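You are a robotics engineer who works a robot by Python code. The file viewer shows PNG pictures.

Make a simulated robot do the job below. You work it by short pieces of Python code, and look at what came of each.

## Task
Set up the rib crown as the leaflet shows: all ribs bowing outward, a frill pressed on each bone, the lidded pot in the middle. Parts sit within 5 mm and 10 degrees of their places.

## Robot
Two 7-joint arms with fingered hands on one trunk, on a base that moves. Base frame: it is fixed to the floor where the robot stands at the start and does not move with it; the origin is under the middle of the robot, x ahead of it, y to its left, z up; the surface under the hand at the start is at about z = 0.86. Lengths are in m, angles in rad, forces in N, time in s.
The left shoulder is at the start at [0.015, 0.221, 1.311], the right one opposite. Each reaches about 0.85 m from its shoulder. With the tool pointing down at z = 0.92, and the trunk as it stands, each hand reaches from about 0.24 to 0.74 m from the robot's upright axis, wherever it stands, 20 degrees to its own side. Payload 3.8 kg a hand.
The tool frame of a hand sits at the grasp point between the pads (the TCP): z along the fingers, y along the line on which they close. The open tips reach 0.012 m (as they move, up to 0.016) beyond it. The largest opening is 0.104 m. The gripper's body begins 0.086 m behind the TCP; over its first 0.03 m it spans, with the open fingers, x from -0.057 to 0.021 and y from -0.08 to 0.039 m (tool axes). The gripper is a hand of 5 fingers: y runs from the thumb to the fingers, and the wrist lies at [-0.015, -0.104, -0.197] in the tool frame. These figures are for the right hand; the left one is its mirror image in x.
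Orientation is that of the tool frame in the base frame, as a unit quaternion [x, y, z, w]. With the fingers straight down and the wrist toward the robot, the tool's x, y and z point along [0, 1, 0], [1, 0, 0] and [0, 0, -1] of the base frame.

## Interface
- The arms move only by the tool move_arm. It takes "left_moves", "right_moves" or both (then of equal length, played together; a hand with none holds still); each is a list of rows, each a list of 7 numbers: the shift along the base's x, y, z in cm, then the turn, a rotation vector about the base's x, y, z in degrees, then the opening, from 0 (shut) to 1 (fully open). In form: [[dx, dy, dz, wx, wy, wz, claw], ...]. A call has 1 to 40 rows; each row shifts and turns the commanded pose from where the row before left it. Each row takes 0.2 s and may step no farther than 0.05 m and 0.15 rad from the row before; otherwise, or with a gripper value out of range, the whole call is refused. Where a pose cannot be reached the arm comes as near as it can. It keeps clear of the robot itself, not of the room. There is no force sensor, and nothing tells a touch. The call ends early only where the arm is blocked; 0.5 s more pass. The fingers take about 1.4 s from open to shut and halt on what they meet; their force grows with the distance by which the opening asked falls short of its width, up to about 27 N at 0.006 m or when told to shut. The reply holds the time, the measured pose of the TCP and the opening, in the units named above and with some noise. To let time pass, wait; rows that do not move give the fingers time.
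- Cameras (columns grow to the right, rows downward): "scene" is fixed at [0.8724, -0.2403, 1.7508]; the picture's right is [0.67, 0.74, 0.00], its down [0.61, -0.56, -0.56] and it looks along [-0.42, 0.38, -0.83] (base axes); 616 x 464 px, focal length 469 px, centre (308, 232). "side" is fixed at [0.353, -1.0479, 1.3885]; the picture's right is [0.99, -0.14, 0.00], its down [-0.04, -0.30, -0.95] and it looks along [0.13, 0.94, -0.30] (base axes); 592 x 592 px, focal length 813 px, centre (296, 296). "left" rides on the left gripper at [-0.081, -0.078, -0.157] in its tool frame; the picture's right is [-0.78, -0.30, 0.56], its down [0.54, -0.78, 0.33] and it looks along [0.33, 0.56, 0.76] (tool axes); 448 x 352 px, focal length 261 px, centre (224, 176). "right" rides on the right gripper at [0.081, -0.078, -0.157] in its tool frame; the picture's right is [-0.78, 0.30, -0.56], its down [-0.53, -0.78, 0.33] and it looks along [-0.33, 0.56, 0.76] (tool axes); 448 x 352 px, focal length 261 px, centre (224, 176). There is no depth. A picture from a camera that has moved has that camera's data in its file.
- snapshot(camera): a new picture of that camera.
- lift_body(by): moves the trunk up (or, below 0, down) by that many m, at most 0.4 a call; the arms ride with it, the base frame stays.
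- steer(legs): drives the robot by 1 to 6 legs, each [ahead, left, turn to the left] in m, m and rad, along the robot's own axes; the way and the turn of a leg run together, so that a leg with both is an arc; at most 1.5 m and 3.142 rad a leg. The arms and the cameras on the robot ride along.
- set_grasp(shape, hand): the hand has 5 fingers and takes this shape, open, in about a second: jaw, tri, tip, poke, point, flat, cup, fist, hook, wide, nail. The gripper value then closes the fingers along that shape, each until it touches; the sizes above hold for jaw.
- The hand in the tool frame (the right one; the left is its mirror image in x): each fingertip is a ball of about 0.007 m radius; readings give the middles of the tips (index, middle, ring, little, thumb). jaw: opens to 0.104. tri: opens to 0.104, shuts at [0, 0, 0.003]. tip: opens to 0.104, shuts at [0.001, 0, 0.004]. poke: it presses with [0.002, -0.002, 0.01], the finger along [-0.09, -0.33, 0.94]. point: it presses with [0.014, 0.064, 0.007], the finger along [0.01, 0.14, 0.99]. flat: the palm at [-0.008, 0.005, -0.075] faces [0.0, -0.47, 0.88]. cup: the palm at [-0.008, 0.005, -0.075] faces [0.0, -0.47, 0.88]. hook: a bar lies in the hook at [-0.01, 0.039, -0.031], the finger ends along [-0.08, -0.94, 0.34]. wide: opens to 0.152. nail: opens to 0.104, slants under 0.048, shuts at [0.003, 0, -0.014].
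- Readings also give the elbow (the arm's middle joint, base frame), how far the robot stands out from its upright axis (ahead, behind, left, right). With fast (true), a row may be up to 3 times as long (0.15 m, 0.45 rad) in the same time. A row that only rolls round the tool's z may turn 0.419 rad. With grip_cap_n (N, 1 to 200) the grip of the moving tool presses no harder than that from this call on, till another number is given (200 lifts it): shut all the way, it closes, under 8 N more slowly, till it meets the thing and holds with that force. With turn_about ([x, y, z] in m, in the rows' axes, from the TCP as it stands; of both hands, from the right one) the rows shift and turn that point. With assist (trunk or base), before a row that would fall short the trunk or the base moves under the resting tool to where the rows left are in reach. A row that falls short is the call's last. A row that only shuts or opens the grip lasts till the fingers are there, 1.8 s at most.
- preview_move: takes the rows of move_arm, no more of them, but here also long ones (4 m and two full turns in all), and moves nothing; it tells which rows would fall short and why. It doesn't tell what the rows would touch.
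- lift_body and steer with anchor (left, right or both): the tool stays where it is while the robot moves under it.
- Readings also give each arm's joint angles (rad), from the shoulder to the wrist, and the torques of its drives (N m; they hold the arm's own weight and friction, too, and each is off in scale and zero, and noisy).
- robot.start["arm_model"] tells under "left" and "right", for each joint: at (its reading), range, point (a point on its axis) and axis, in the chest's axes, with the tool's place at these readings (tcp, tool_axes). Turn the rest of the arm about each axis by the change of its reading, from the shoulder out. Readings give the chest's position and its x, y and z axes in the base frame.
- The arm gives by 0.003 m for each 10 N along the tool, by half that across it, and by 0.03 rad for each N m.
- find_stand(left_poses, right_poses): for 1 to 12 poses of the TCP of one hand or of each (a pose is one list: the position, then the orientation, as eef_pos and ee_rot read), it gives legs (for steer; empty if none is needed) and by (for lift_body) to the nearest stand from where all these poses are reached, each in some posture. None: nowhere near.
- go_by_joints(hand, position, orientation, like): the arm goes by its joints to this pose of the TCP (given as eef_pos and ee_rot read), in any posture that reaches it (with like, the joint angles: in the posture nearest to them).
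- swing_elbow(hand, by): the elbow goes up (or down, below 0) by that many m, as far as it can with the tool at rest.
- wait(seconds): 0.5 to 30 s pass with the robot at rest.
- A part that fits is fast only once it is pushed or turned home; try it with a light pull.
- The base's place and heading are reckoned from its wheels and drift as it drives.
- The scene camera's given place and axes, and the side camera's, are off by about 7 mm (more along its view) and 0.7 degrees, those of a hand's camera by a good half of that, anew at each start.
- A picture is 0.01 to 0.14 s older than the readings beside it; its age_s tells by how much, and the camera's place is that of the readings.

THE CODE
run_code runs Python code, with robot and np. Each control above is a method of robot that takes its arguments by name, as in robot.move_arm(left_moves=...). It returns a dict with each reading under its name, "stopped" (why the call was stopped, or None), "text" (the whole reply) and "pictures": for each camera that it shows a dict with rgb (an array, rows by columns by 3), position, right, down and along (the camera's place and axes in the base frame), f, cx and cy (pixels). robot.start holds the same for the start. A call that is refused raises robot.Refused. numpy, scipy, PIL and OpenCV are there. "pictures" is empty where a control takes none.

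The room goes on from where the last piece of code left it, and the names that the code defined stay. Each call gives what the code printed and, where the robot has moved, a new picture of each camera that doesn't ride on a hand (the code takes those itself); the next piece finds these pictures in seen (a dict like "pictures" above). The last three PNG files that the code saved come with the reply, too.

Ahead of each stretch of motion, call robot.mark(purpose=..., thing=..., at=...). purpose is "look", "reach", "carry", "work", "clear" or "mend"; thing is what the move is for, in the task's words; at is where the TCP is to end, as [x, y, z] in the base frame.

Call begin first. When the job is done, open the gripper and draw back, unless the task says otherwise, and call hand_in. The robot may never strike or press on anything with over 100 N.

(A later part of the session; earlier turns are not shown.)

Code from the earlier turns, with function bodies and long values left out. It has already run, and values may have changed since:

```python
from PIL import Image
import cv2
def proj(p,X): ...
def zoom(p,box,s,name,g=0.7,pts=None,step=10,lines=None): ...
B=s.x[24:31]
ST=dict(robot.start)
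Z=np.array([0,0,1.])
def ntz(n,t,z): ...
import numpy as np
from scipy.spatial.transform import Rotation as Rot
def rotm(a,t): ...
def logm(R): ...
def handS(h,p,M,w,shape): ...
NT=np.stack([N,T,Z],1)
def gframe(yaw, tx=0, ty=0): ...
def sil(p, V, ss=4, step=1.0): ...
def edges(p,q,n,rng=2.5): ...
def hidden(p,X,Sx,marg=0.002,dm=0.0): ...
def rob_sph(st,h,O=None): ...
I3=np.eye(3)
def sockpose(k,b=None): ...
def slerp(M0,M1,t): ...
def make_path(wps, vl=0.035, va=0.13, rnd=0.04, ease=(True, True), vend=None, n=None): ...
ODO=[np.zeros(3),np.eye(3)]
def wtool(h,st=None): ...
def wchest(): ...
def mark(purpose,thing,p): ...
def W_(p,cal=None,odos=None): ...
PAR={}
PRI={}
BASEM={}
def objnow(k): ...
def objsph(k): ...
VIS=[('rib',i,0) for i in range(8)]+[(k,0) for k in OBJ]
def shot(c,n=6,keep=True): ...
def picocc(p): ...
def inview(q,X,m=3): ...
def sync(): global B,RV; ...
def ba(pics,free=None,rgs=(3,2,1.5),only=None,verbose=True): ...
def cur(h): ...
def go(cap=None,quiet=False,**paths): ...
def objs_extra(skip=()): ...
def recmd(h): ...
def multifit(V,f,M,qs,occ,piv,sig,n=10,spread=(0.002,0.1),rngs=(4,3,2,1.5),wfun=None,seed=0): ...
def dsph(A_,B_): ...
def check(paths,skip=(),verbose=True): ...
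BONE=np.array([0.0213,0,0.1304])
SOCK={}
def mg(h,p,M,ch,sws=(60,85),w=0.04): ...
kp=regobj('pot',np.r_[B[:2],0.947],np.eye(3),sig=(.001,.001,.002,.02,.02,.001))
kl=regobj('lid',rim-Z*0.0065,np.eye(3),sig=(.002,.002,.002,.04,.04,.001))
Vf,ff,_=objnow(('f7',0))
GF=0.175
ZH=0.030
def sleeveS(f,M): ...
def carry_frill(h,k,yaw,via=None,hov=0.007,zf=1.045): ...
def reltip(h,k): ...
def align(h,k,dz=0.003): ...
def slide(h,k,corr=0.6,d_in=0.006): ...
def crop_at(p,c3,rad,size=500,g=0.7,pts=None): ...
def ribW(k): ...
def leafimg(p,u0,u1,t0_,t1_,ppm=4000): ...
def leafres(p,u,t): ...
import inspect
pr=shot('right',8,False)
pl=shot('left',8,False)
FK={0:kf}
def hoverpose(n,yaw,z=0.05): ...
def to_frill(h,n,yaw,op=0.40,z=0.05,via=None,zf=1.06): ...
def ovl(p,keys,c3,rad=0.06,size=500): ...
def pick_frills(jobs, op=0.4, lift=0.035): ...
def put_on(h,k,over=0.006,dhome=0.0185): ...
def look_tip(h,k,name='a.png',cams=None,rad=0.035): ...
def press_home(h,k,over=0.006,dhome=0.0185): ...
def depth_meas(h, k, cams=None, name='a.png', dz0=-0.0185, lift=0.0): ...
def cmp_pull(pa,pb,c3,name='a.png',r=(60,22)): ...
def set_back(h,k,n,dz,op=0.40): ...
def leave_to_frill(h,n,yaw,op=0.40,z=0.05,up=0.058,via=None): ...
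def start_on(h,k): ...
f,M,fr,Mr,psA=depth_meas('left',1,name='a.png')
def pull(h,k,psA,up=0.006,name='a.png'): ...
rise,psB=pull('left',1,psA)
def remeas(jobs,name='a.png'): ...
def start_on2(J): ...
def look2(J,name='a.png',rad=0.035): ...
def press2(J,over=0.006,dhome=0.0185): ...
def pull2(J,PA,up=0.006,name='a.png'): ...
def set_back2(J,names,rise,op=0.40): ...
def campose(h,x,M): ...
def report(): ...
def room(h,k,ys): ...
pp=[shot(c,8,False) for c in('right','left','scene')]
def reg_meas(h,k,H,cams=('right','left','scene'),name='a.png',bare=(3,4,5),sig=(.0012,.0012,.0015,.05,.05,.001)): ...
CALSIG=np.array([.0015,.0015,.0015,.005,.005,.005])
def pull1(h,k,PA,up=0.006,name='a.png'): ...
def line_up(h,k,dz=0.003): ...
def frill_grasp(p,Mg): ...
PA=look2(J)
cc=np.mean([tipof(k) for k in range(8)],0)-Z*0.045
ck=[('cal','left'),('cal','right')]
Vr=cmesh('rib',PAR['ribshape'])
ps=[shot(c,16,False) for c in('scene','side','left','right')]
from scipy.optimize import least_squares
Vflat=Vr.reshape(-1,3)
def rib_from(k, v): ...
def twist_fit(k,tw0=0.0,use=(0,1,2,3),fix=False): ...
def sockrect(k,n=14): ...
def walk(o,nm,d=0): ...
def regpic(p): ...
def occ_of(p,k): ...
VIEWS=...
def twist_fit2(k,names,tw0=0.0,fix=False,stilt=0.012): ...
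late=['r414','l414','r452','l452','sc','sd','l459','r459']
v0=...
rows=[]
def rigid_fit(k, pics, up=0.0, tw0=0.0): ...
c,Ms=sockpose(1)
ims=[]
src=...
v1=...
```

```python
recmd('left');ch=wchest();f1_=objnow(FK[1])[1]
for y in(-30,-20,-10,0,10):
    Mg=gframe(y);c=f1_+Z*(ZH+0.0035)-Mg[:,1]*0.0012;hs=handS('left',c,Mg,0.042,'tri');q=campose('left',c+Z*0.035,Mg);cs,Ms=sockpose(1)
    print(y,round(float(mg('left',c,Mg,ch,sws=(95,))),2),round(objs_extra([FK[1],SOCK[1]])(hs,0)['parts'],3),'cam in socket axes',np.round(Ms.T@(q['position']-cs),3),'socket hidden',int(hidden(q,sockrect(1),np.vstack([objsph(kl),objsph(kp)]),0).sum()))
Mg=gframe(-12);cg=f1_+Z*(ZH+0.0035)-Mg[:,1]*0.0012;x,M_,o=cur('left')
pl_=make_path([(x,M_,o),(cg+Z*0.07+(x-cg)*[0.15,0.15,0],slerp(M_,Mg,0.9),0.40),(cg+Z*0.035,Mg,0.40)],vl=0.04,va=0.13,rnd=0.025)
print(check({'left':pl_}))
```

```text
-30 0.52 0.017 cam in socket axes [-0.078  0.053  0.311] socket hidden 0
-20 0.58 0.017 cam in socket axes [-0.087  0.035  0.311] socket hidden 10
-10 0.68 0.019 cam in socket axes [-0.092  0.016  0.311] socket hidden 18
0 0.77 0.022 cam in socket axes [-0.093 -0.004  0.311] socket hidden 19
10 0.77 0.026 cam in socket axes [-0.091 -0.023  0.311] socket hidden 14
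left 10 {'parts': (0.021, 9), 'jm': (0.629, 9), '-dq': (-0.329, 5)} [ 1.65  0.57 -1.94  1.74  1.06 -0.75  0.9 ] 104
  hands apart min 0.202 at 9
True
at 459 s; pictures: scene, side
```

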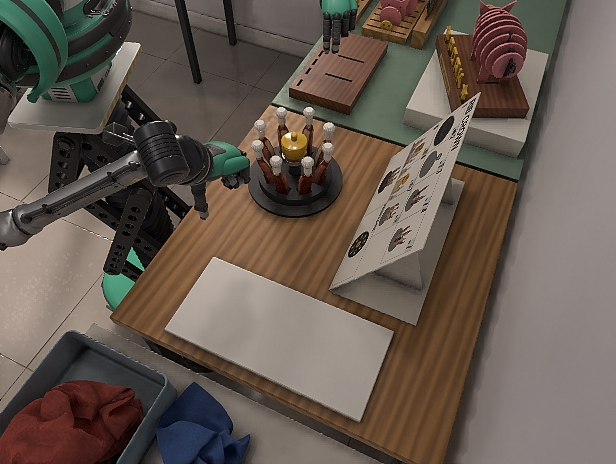

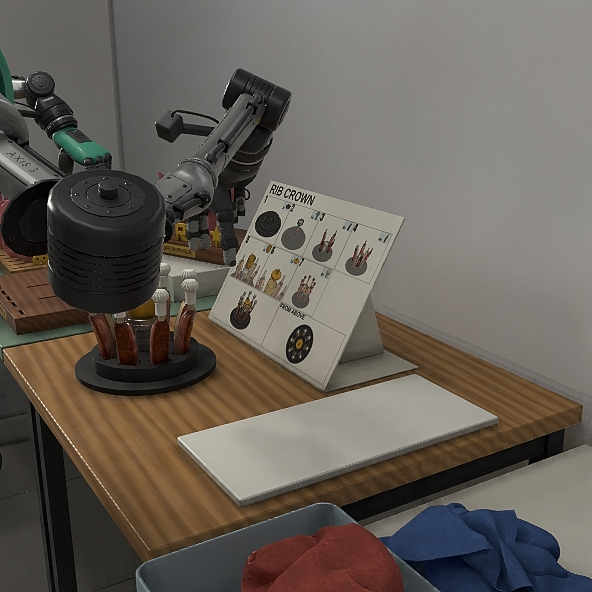

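```python
Mg=gframe(-30);cg=f1_+Z*(ZH+0.0035)-Mg[:,1]*0.0012;x,M_,o=cur('left')
pl_=make_path([(x,M_,o),(cg+Z*0.07+(x-cg)*[0.15,0.15,0],slerp(M_,Mg,0.9),0.40),(cg+Z*0.035,Mg,0.40)],vl=0.04,va=0.12,rnd=0.025)
assert check({'left':pl_});mark('look','rib',pl_[-1][0]);go(left=pl_)
pN=[shot(c,16,False) for c in('left','right','scene')]
VIEWS['lN']=(pN[0],regpic(pN[0]));VIEWS['rN']=(pN[1],regpic(pN[1]))
for st_ in(0.002,0.012):
    for k in(0,1,2): twist_fit3(k,['lN'],-0.05,stilt=st_)
f,M,QQ,VF=rigid_fit(1,pN[:1],0,-0.05)
q=VIEWS['lN'][1];pts=np.vstack([(lambda Wd:Wd.reshape(-1,3)[sil(q,Wd,step=1.5)[0]])(f+V@M.T) for V in(Vr,VF)]+[sockrect(1)]);c3=f+M@[0.01,0,0.08];cc_=proj(q,c3[None])[0];r=50;box=(int(cc_[0])-r,int(cc_[1])-r,int(cc_[0])+r,int(cc_[1])+r)
Image.fromarray(np.hstack([cv2.resize(zoom(q,box,700/(2*r),None,0.55,pts=pp_,step=0),(700,700)) for pp_ in(None,pts)])).save('a.png')
Image.fromarray(cv2.resize((np.clip(pN[0]['rgb']/255,0,1)**0.65*255).astype(np.uint8),None,fx=3,fy=3,interpolation=cv2.INTER_CUBIC)).save('b.png')
```

```text
left 8 {'parts': (0.021, 7), 'jm': (0.641, 7), '-dq': (-0.318, 4)} [ 1.64  0.59 -1.92  1.65  1.41 -0.62  0.3 ] 104
  hands apart min 0.238 at 7
left t 461.4 ntz [0.4184 0.1876 1.0526] w 0.0428 q [ 1.64  0.59 -1.92  1.64  1.44 -0.63  0.28] sw 104 chest z 1.3451
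   err mm [0.  1.4 1.4] deg [ 0.11  0.4  -0.22]
0 twist -7.2 +-1.4 tilt [0.  0.1] d [-0.1  0. ] foot [ -1.2   0.1 -25.2] {'lN': 67}
1 twist -6.2 +-2.3 tilt [ 0.  -0.4] d [0.1 0.3] foot [ -0.2  -0.5 -25.7] {'lN': 81}
2 twist 1.8 +-2.8 tilt [ 0.  -0.3] d [0.5 0.6] foot [  1.3   1.  -25.7] {'lN': 61}
0 twist -0.2 +-3.4 tilt [ 2.1 -0.1] d [ 0.  -0.2] foot [ -0.9   1.5 -25.2] {'lN': 65}
1 twist -1.8 +-5.2 tilt [ 1.6 -0.2] d [0.2 0.1] foot [ -0.7   0.8 -25.6] {'lN': 82}
2 twist 3.9 +-5.4 tilt [ 0.9 -0. ] d [0.4 0.5] foot [  0.7   1.9 -25.6] {'lN': 62}
1 twist -4.3 +-2.9 tilt [ 0.7 -0.7] foot [ -0.7   0.5 -23.2] frill [19.3 -2.5 88.4] [86, 102]
at 461 s; pictures: scene, side, a.png, b.png
```

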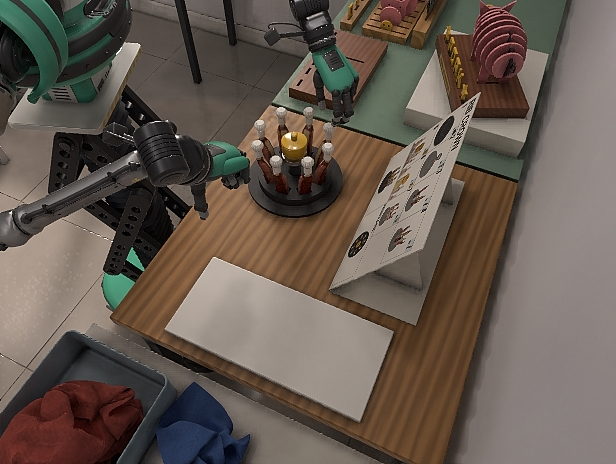

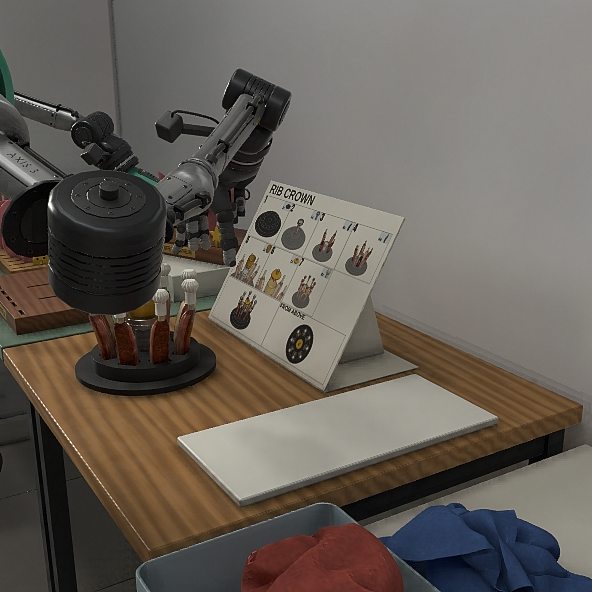

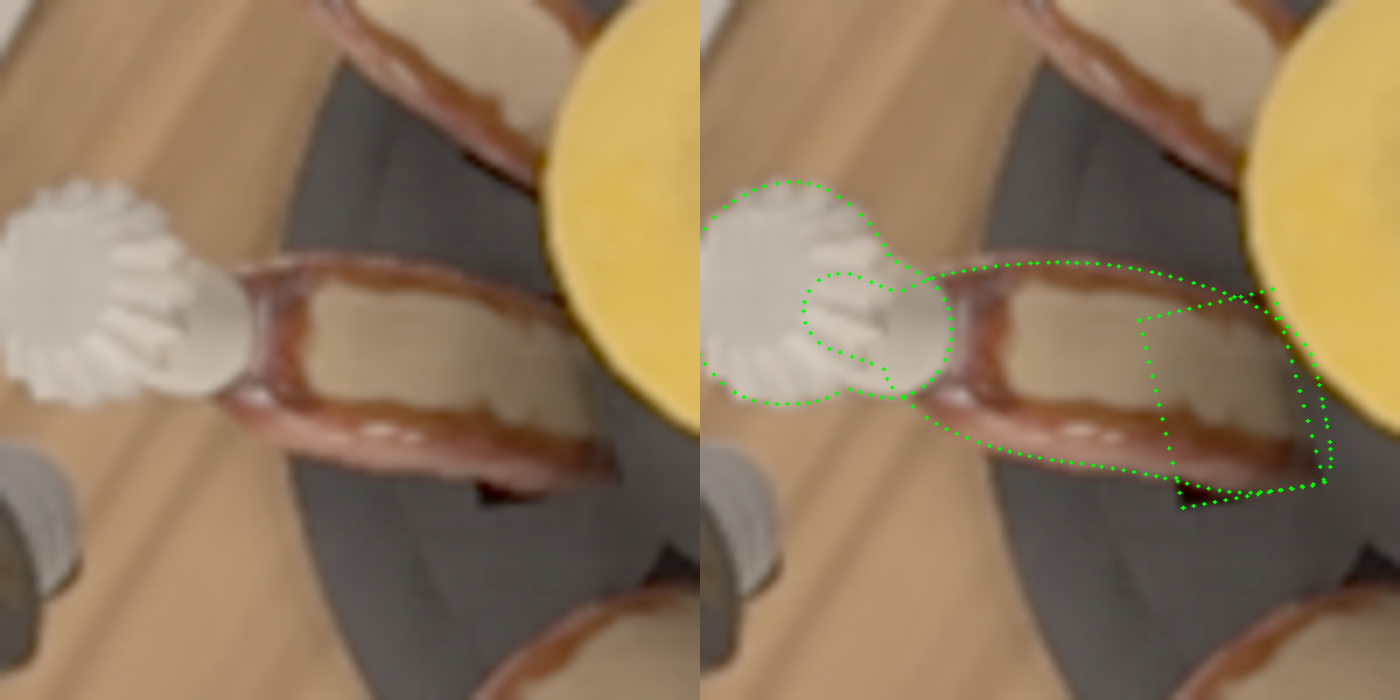

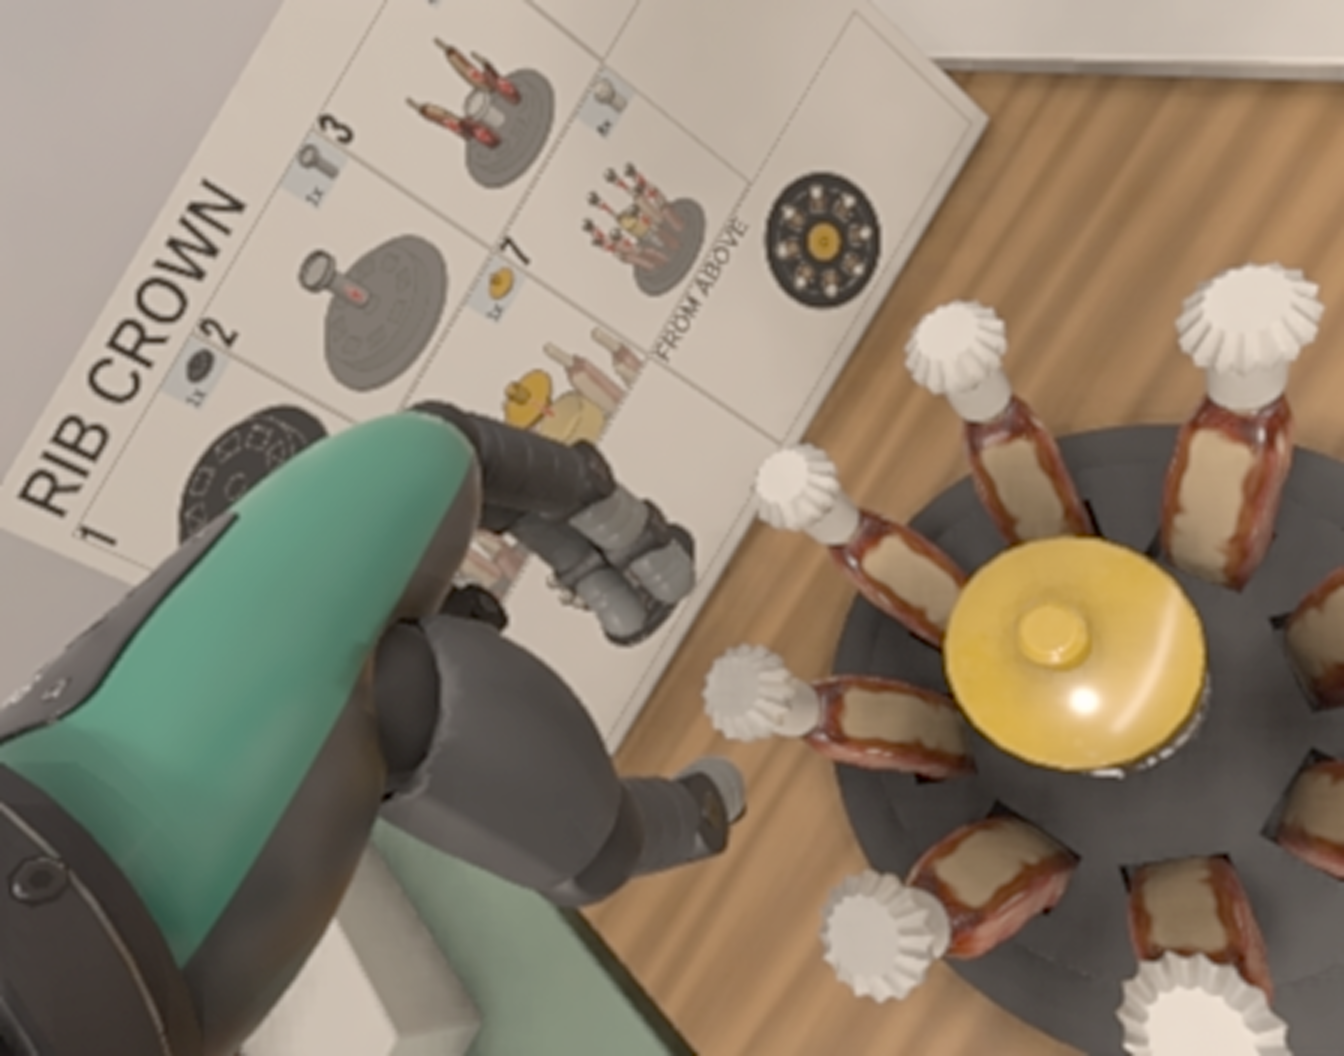

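```python
def joint_fit(VK,stilt=0.005,tw0=-0.03):
    # all ribs together; shared widening of the model along its height
    zk=np.array([0.025,0.05,0.075,0.09,0.102]);ks=list(VK);v=np.zeros((len(ks),5));v[:,0]=tw0;g=np.zeros((2,len(zk)));g[1]=[0,0,0.0004,0.001,0.001]
    cen=Vr.mean(1,keepdims=True);dv=(Vr-cen);dv[...,2]=0;un=(dv/np.maximum(np.abs(dv).max(1,keepdims=True),1e-6)).reshape(-1,3);Wz=np.stack([np.interp(Vflat[:,2],zk,np.eye(len(zk))[i]) for i in range(len(zk))],1)*(Vflat[:,2:3]<0.1014)
    mesh=lambda g,idx=slice(None):Vflat[idx]+un[idx]*np.c_[Wz[idx]@g[0],Wz[idx]@g[1],np.zeros(len(Wz[idx]))]
    oc={(k,nm):occ_of(VIEWS[nm][0],k) for k in ks for nm in VK[k]}
    for rg in(2.5,2,1.5,1.2):
        O=[]
        for i,k in enumerate(ks):
            f,M=rib_from(k,v[i]);Wd=f+mesh(g).reshape(Vr.shape)@M.T
            for nm in VK[k]:
                p,q=VIEWS[nm];kk=1 if p['cam'] in('scene','side') else 1.3;idx,n=sil(q,Wd,step=1.0)
                if len(idx)==0: continue
                X=Wd.reshape(-1,3)[idx];m=inview(q,X)
                if m.sum()<6: continue
                idx,n,X=idx[m],n[m],X[m];e,w=edges(q,proj(q,X),n,rg*kk);w=w*~hidden(q,X,oc[k,nm],0.002)*(X[:,2]>B[2]+0.002)*(Vflat[idx,2]<0.108);m=w>0
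                if m.sum()>5: O.append((i,q,idx[m],n[m],e[m],w[m]/(0.5*kk)/max(1,np.sqrt(m.sum()/25))))
        def res(u):
            vv=u[:5*len(ks)].reshape(-1,5);gg=u[5*len(ks):].reshape(2,-1);P=[rib_from(k,vv[i]) for i,k in enumerate(ks)]
            return np.concatenate([((proj(q,P[i][0]+mesh(gg,idx)@P[i][1].T)-e)*n).sum(1)*w for i,q,idx,n,e,w in O]+[(vv/[0.3,stilt,0.012,0.0004,0.0004]).ravel(),gg.ravel()/0.002])
        r=least_squares(res,np.r_[v.ravel(),g.ravel()],loss='soft_l1',f_scale=0.7,x_scale=np.r_[np.tile([.02,.01,.01,.001,.001],len(ks)),np.full(g.size,.001)],max_nfev=12);v=r.x[:5*len(ks)].reshape(-1,5);g=r.x[5*len(ks):].reshape(2,-1)
    s=np.sqrt(np.diag(np.linalg.inv(r.jac.T@r.jac)));print('widening mm',np.round(g*1000,1).tolist())
    for i,k in enumerate(ks):
        f,M=rib_from(k,v[i]);c,Ms=sockpose(k);print(k,'twist %.1f +-%.1f'%(np.degrees(v[i,0]),np.degrees(s[5*i])),'tilt',np.round(np.degrees(v[i,1:3]),1),'d',np.round(v[i,3:]*1000,1),'foot',np.round(Ms.T@(f-c)*1000,1))
    return v,g
fin=['sc','sd','l459','r459','lN']
VK={0:['r360','l360','l383','l452']+fin,1:['r414','l452']+fin,2:['r414','l452']+fin,3:['r452','l452']+fin,4:['r452','l452']+fin,5:fin,6:['r452','l452']+fin,7:['l452']+fin}
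_=joint_fit(VK)
_=joint_fit({**VK,0:['r360','l360','l383','lN'],1:['lN']})
```

```text
widening mm [[-0.6, -0.1, -0.7, -0.1, -0.9], [0.2, 0.1, 0.6, -0.3, -0.1]]
0 twist -4.0 +-1.4 tilt [ 0.5 -1.1] d [0.9 0. ] foot [  2.1  -0.1 -25.6]
1 twist -12.4 +-1.5 tilt [-0.5 -0.6] d [ 0.4 -1.1] foot [  0.8  -0.7 -25.8]
2 twist 0.2 +-1.2 tilt [0.1 0. ] d [0.7 0.2] foot [  0.9   1.3 -25.6]
3 twist -5.3 +-1.8 tilt [-1.1  0.1] d [-0.1  0.4] foot [ -2.    1.1 -25.4]
4 twist 5.1 +-0.9 tilt [ 0.6 -0.5] d [0.5 0. ] foot [  0.7   0.2 -25.7]
5 twist -1.0 +-1.3 tilt [-0.  -0.6] d [ 0.4 -0.1] foot [  1.3   0.5 -25.7]
6 twist -0.4 +-1.1 tilt [-0.2 -0.2] d [0.2 0.2] foot [  0.8  -1.5 -25.7]
7 twist -1.2 +-1.0 tilt [-0.1 -0.6] d [ 0.  -0.6] foot [  1.1   1.4 -25.4]
widening mm [[-0.6, -0.0, -0.5, -0.1, -0.6], [0.2, -0.0, 0.6, 0.1, -0.4]]
0 twist -2.4 +-1.6 tilt [ 1.  -1.5] d [0.2 0.1] foot [  2.    0.3 -25.7]
1 twist -6.3 +-2.3 tilt [ 0.2 -0.2] d [0.2 0.2] foot [ -0.5  -0.2 -25.7]
2 twist -0.1 +-1.2 tilt [-0.  -0.2] d [0.5 0.2] foot [  1.1   1.3 -25.7]
3 twist -5.0 +-1.7 tilt [-1.   0.1] d [-0.2  0.4] foot [ -2.    1.2 -25.4]
4 twist 4.5 +-0.8 tilt [ 0.6 -0.6] d [ 0.4 -0. ] foot [  0.9   0.3 -25.7]
5 twist -0.8 +-1.3 tilt [ 0.  -0.5] d [ 0.5 -0.1] foot [  1.2   0.5 -25.6]
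6 twist -0.6 +-1.1 tilt [-0.2 -0.3] d [0.1 0.1] foot [  0.8  -1.5 -25.8]
7 twist -1.1 +-1.0 tilt [-0.1 -0.7] d [-0.  -0.6] foot [  1.2   1.4 -25.5]
at 461 s; pictures: none, as the robot has not moved
```

```python
h='left';k=1
# the frill's place as this hand's own camera sees it
qreg=VIEWS['lN'][1];q0=W_(pN[0]);A_=lambda q:np.c_[q['right'],q['down'],q['along']];Rc=A_(q0)@A_(qreg).T
fw=objnow(FK[1])[1]+Z*ZH;fh=q0['position']+Rc@(fw-qreg['position']);print('hand frame minus world',np.round((fh-fw)@NT*1000,1))
Mg=gframe(-30);cg=fh-Mg[:,2]*0.003-Mg[:,1]*0.0012;x,M_,o=cur(h);err=wtool(h)[0]-x;cgc=cg-err*0.5
pth=make_path([(x,M_,o),(cgc+Z*0.018,Mg,o),(cgc,Mg,o)],vl=0.02,rnd=0.008);assert check({h:pth},skip=[FK[1],SOCK[1]])
mark('mend','rib',cg);go(left=pth)
x,Mt=wtool(h);print('head in tool',np.round(Mt.T@(fh-x)*1000,1))
pG=[shot(c,8,False) for c in('left','right','scene')]
f,M,st_,sg_,sc_=multifit(Vf,fh-Z*ZH,I3,[W_(pG[0])],picocc(pG[0]),[0,0,ZH],(.0015,.0015,.0007,.01,.01,.001),6,(0.001,0.005),(3,2,1.5));print('by camera',np.round(Mt.T@(f+M[:,2]*ZH-x)*1000,1),st_)
Image.fromarray(np.hstack([ovl(p,[f+Vf@M.T],fw-Z*0.01,0.04,480) for p in pG])).save('a.png')
```

```text
hand frame minus world [ 0.1  0.8 -1. ]
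left 5 {'parts': (0.016, 4), 'jm': (0.606, 4)} [ 1.58  0.57 -1.96  1.61  1.35 -0.56  0.32] 105
  hands apart min 0.234 at 4
left t 462.9 ntz [0.4191 0.1862 1.0147] w 0.0428 q [ 1.59  0.56 -1.96  1.6   1.38 -0.56  0.3 ] sw 105 chest z 1.3457
   err mm [ 0.7 -0.1  0.7] deg [ 0.04  0.25 -0.22]
head in tool [0.3 0.3 3. ]
by camera [-0.8  0.9  2.8] [('left', 84, 0.13)]
at 463 s; pictures: scene, side, a.png
```

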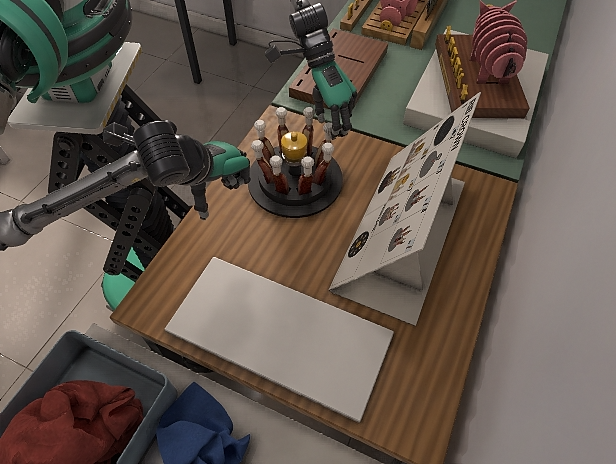

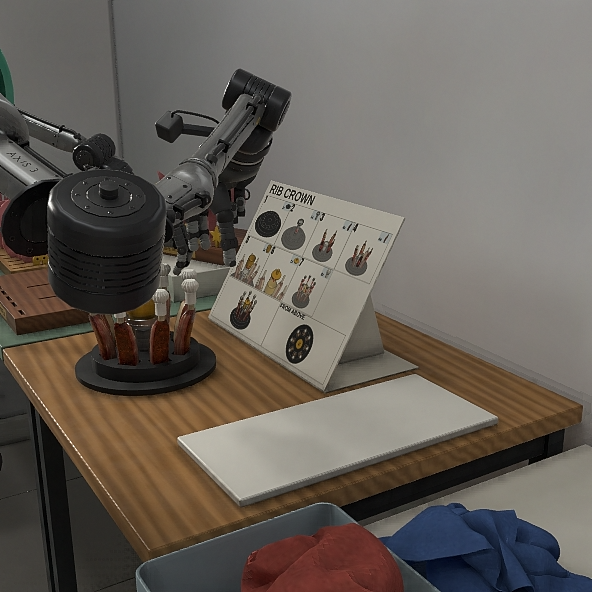

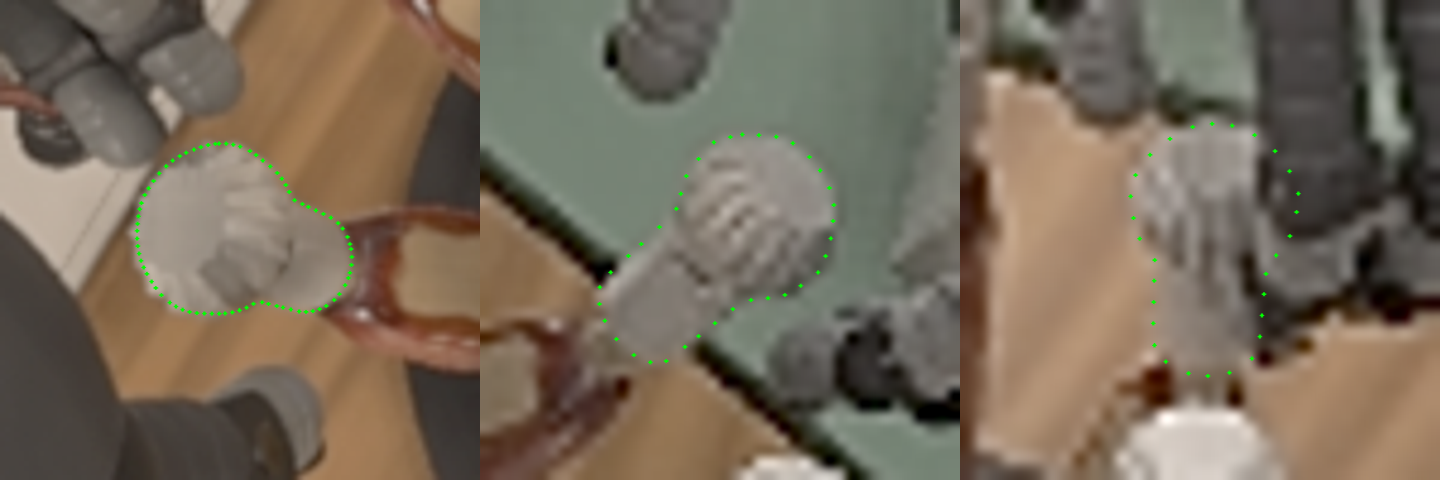

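```python
x,M_,o=cur(h);c,Ms=sockpose(1)
go(left=[(x,M_,GF)],cap=200,quiet=True);print(ST['left_grip_width'],ST['left_fingertips'])
def frill_now(k,cams=('left','right','scene')):
    P_=[shot(c_,8,False) for c_ in cams]
    for p in P_: p['vis']=[j for j in p['vis'] if j!=FK[k]]
    qs=[regpic(p) for p in P_];c,Ms=sockpose(k)
    f,M,st_,sg_,sc_=multifit(Vf,c+Ms@[0.0205,-0.001,0.0862],I3,qs,picocc(P_[0]),[0,0,0.015],(.003,.003,.003,.03,.03,.001),10,(0.0015,0.01),(3,2,1.5))
    print('frill in socket axes',np.round(Ms.T@(f-c)*1000,1),'lean',np.round(np.degrees(Ms.T@M[:,2])[:2],1),st_);return f,M,P_,qs
fA,MA,P1,q1=frill_now(1)
e=Ms.T@(fA-c);sh=Ms@np.array([(0.0208-e[0])*0.8,(-0.0003-e[1])*0.9,0]);print('shift',np.round(Ms.T@sh*1000,1));assert np.linalg.norm(sh)<0.006
piv=np.r_[fA[:2],x[2]];rows=[]
for a,up in((0.1,0.0015),(0.5,0.002),(0.9,0.002),(1,0.001),(1,0.0003)):
    R_=rotm(Z,np.radians(7)*a);rows.append((piv+R_@(x-piv)+sh*a+Z*up,R_@M_,GF))
go(left=rows)
fB,MB,P2,q2=frill_now(1)
ims=[]
for p,q in((pG[0],regpic(pG[0])),(P1[0],q1[0]),(P2[0],q2[0])):
    c3=c+Ms@[0.008,0,0.05];cc_=proj(q,c3[None])[0];r=55;box=(int(cc_[0])-r,int(cc_[1])-r,int(cc_[0])+r,int(cc_[1])+r);ims.append(cv2.resize(zoom(q,box,550/(2*r),None,0.55,pts=sockrect(1,4),step=0),(550,550)))
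Image.fromarray(np.hstack(ims)).save('a.png')
```

```text
0.0228 [[-0.0087, 0.017, 0.0046], [0.0095, 0.0173, 0.0027], [0.0251, -0.0067, -0.0566], [0.0365, -0.0075, -0.0621], [-0.0005, -0.0185, 0.0032]]
frill in socket axes [20.7 -1.9 85.5] lean [0.1 0.1] [('left', 57, 0.17), ('right', 37, 0.28), ('scene', 21, 0.24)]
shift [0.1 1.4 0. ]
left t 465.7 ntz [0.4186 0.1886 1.0137] w 0.0208 q [ 1.59  0.56 -1.97  1.64  1.19 -0.6   0.58] sw 105 chest z 1.3457
   err mm [ 1.   1.3 -0.6] deg [ 0.17  0.19 -0.17]
frill in socket axes [21.6  0.5 85.7] lean [1.  0.1] [('left', 53, 0.17), ('right', 37, 0.2), ('scene', 23, 0.19)]
at 466 s; pictures: scene, side, a.png
```

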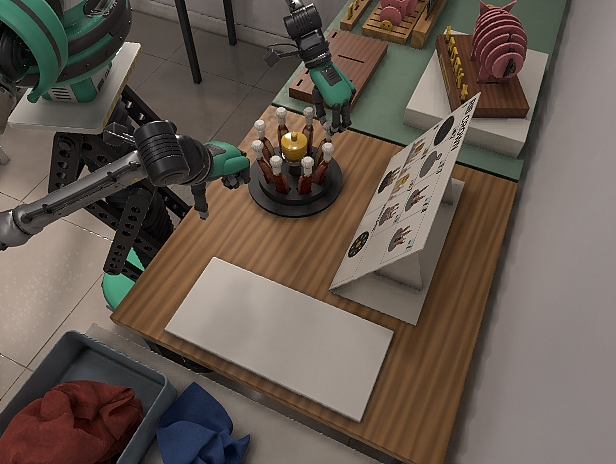

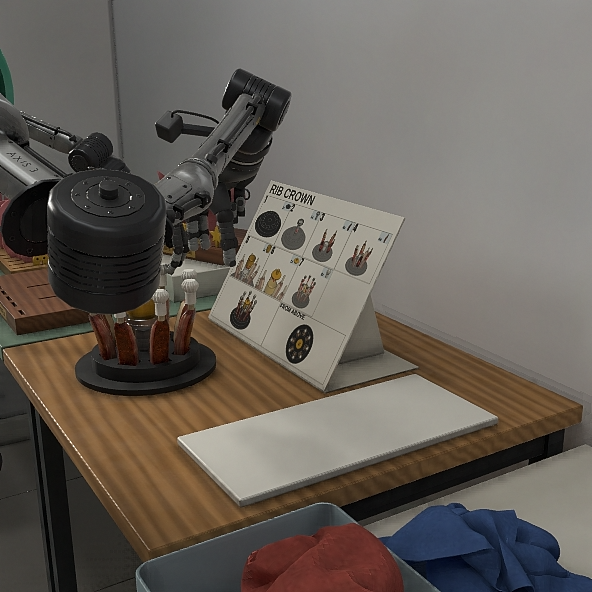

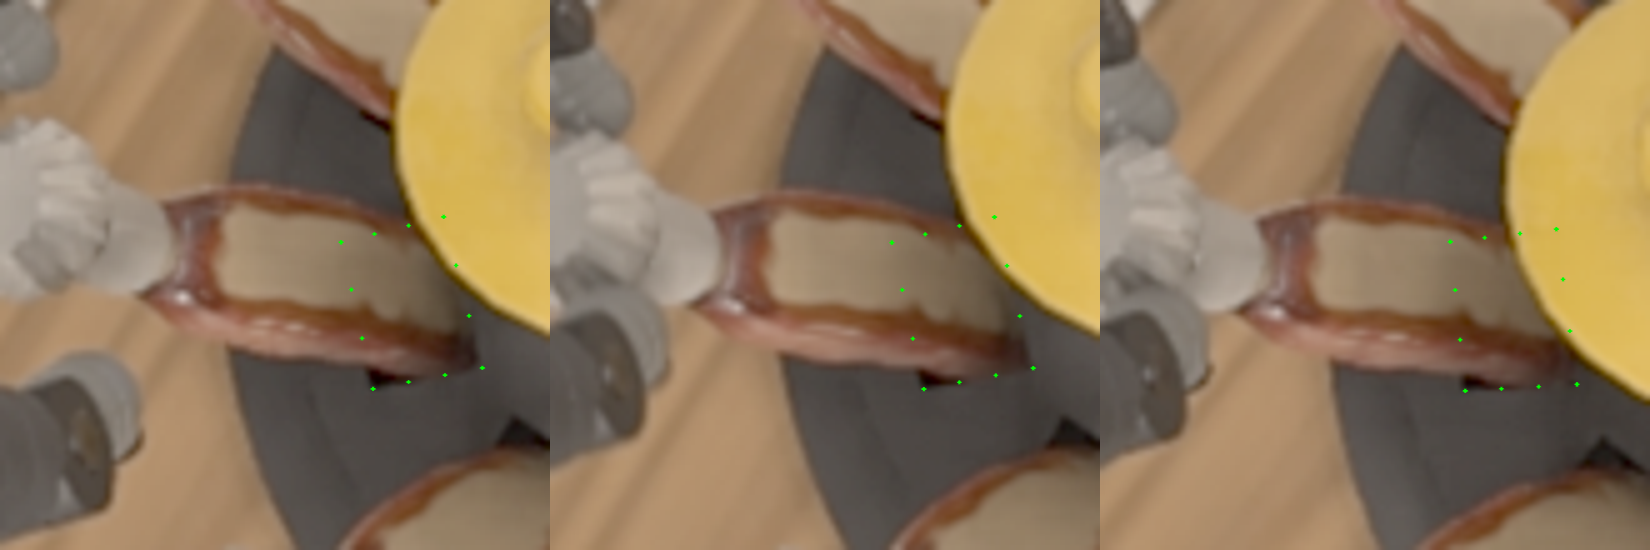

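```python
x,M_,o=cur('left');mark('clear','rib',x+Z*0.05)
go(left=[(x,M_,0.42)],quiet=True)
fC,MC,P3,q3=frill_now(1)
PAR[FK[1]]=np.r_[fC,logm(MC@BASEM[FK[1]].T)];PRI[FK[1]]=(PAR[FK[1]].copy(),PRI[FK[1]][1])
for p,q,nm in zip(P3,q3,('lF','rF','sF')): p['vis']=list(VIS);VIEWS[nm]=(p,q)
for st_ in(0.002,0.012): twist_fit3(1,['lF'],0,stilt=st_);twist_fit3(1,['lF','rF','sF'],0,stilt=st_)
recmd('left');x,M_,o=cur('left');pw,Mw=ntz(0.37,0.36,1.13),gframe(-35)
pl_=make_path([(x,M_,o),(x+Z*0.065,M_,o),(pw,Mw,0.8)],vl=0.04,va=0.125,rnd=0.022);print(check({'left':pl_},skip=[FK[1]]))
S=objsph(FK[1]);print([round(dsph(handS('left',a,M,o_*.104,'tri'),S),3) for a,M,o_ in pl_])
```

```text
frill in socket axes [20.8  0.4 85.8] lean [ 0.5 -0.7] [('left', 81, 0.1), ('right', 55, 0.15), ('scene', 26, 0.17)]
1 twist 2.9 +-1.8 tilt [ 0.  -0.2] d [0.2 0.2] foot [ -0.   -0.4 -25.7] {'lF': 89}
1 twist 3.4 +-1.6 tilt [ 0.  -0.7] d [0.2 0.2] foot [  1.   -0.6 -25.9] {'lF': 88, 'rF': 32, 'sF': 19}
1 twist 6.3 +-4.6 tilt [ 1.1 -0.1] d [0.1 0.1] foot [ -0.1   0.3 -25.7] {'lF': 90}
1 twist 6.2 +-4.0 tilt [ 0.8 -0.7] d [0.2 0.1] foot [  1.2  -0.2 -25.9] {'lF': 89, 'rF': 31, 'sF': 19}
left 9 {'parts': (0.018, 0), 'jm': (0.606, 0)} [ 1.72  1.02 -1.81  1.65  1.9  -0.85 -0.45] 98
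  hands apart min 0.222 at 0
True
[0.009, 0.026, 0.046, 0.061, 0.086, 0.116, 0.138, 0.151, 0.156]
at 467 s; pictures: scene, side
```

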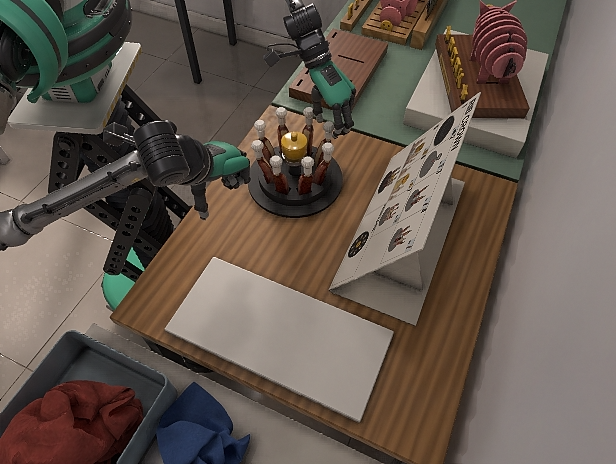

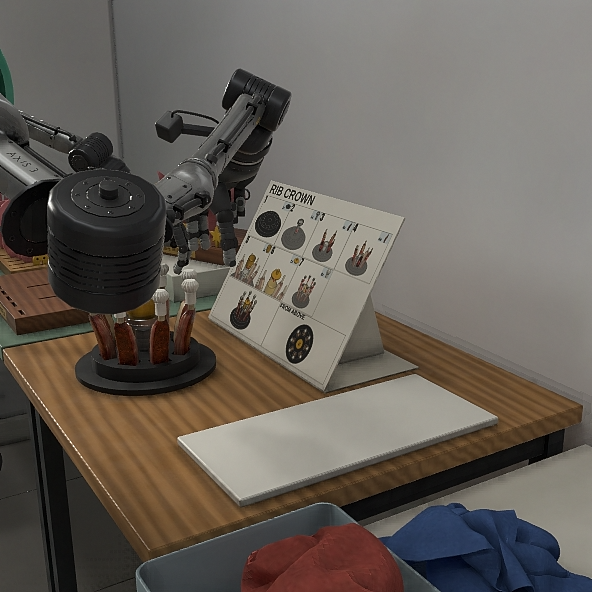

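```python
mark('clear','rib',pw);go(left=pl_)
ps=[shot(c,10,False) for c in('scene','side','left','right')]
sv={j:(PAR[j].copy(),PRI[j]) for j in ck}
for j in ck: PRI[j]=(PAR[j].copy(),CALSIG)
keys=list(FK.values())+[kp,kl];obs,sg=ba(ps,free=keys+ck,only=keys+['plate'],rgs=(4,3,2,1.5))
for k in range(8):
    c,Ms=sockpose(k);_,f,M=objnow(FK[k]);print(k,'frill off its place (out, along the ring) mm',np.round((Ms.T@(f-c))[:2]*1000-[20.9,0],1),'z %.4f tilt %.1f'%(f[2],np.degrees(np.arccos(M[2,2]))))
for nm,j in(('pot',kp),('lid',kl)):
    _,f,M=objnow(j);print(nm,np.round((f[:2]-B[:2])*1000,1),round(f[2],4),'tilt %.1f'%np.degrees(np.arccos(abs(M[2,2]))))
for j in ck: PAR[j],PRI[j]=sv[j]
sync();al=np.vstack([objsph(j) for j in VIS]);print('hands to crown',[round(dsph(rob_sph(ST,h_,ODO),al),3) for h_ in('left','right')],ST['left_grip_width'],ST['right_grip_width'])
Image.fromarray(np.vstack([np.hstack([crop_at(p,cc,0.135,600,0.8) for p in ps[i:i+2]]) for i in(0,2)])).save('a.png')
s0=robot.start['pictures']['scene']['rgb'];Image.fromarray(np.hstack([s0,ps[0]['rgb'].astype(np.uint8)])).save('b.png')
```

```text
left t 469.6 ntz [0.3692 0.3568 1.1321] w 0.0822 q [ 1.72  1.02 -1.79  1.65  1.89 -0.86 -0.43] sw 97 chest z 1.344
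   err mm [-0.8 -3.2  2.1] deg [ 0.03 -0.11  0.14]
scene 469.6 467 med 0.13 | side 469.6 298 med 0.12 | left 469.6 535 med 0.22 | right 469.6 501 med 0.14 | 
0 frill off its place (out, along the ring) mm [-0.7 -2.5] z 0.9829 tilt 0.9
1 frill off its place (out, along the ring) mm [-0.1  0.7] z 0.9828 tilt 0.6
2 frill off its place (out, along the ring) mm [1.  1.2] z 0.9826 tilt 1.1
3 frill off its place (out, along the ring) mm [-0.9  0.6] z 0.9828 tilt 2.2
4 frill off its place (out, along the ring) mm [-0.4  1.5] z 0.9830 tilt 1.1
5 frill off its place (out, along the ring) mm [-0.1  0.1] z 0.9822 tilt 0.3
6 frill off its place (out, along the ring) mm [ 0.6 -1.6] z 0.9825 tilt 0.9
7 frill off its place (out, along the ring) mm [0.  1.7] z 0.9830 tilt 1.1
pot [-1.3  1.7] 0.9483 tilt 0.9
lid [-1.7  2.6] 0.9886 tilt 0.5
hands to crown [0.144, 0.169] 0.0822 0.083
at 470 s; pictures: scene, side, a.png, b.png
```

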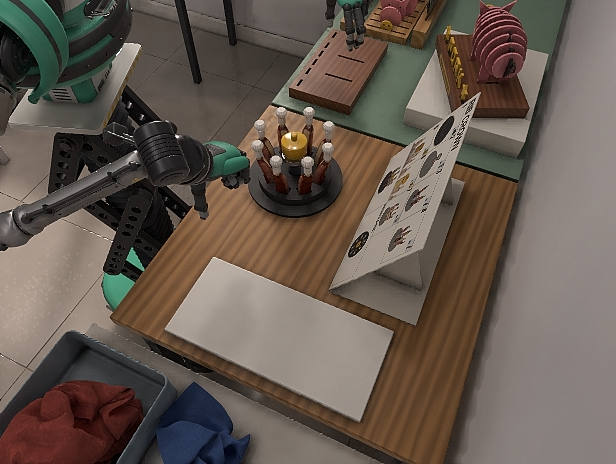

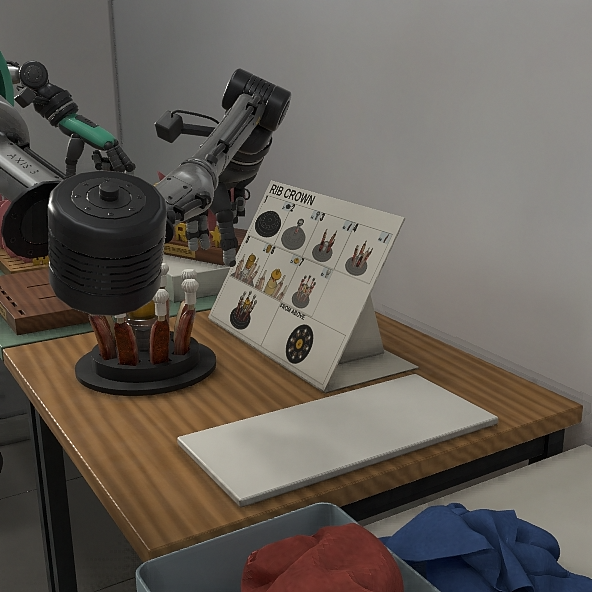

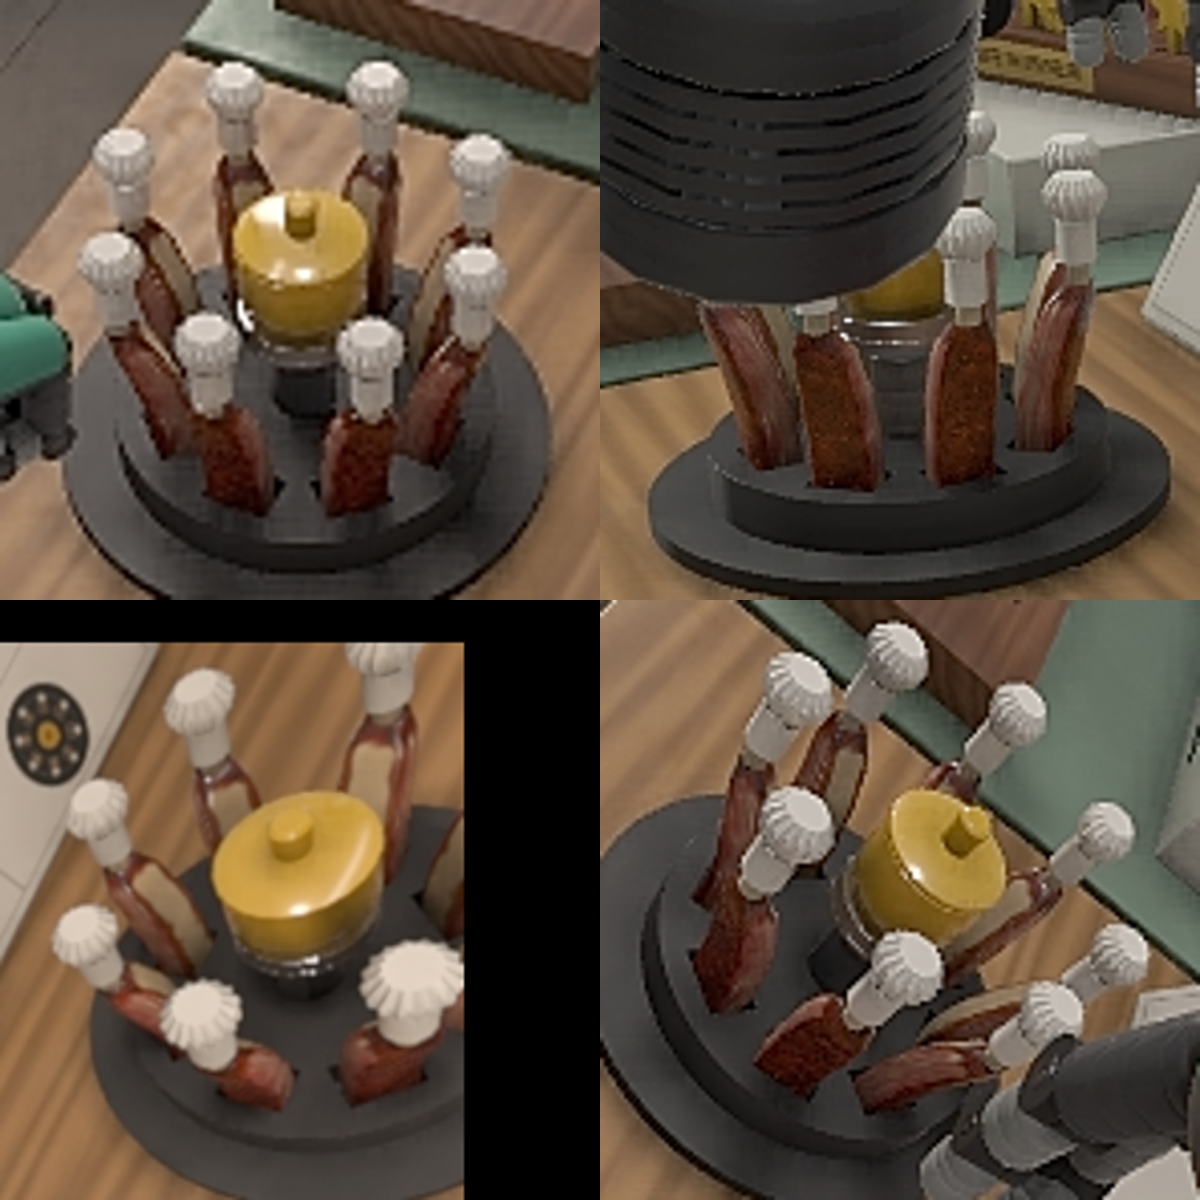

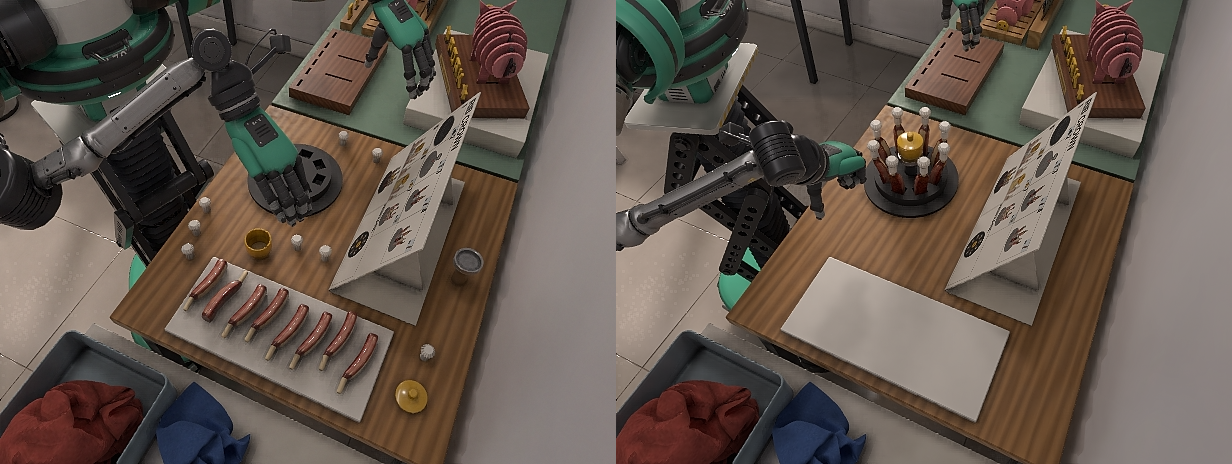

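Request:
hand_in()

```text
Handed in.
```

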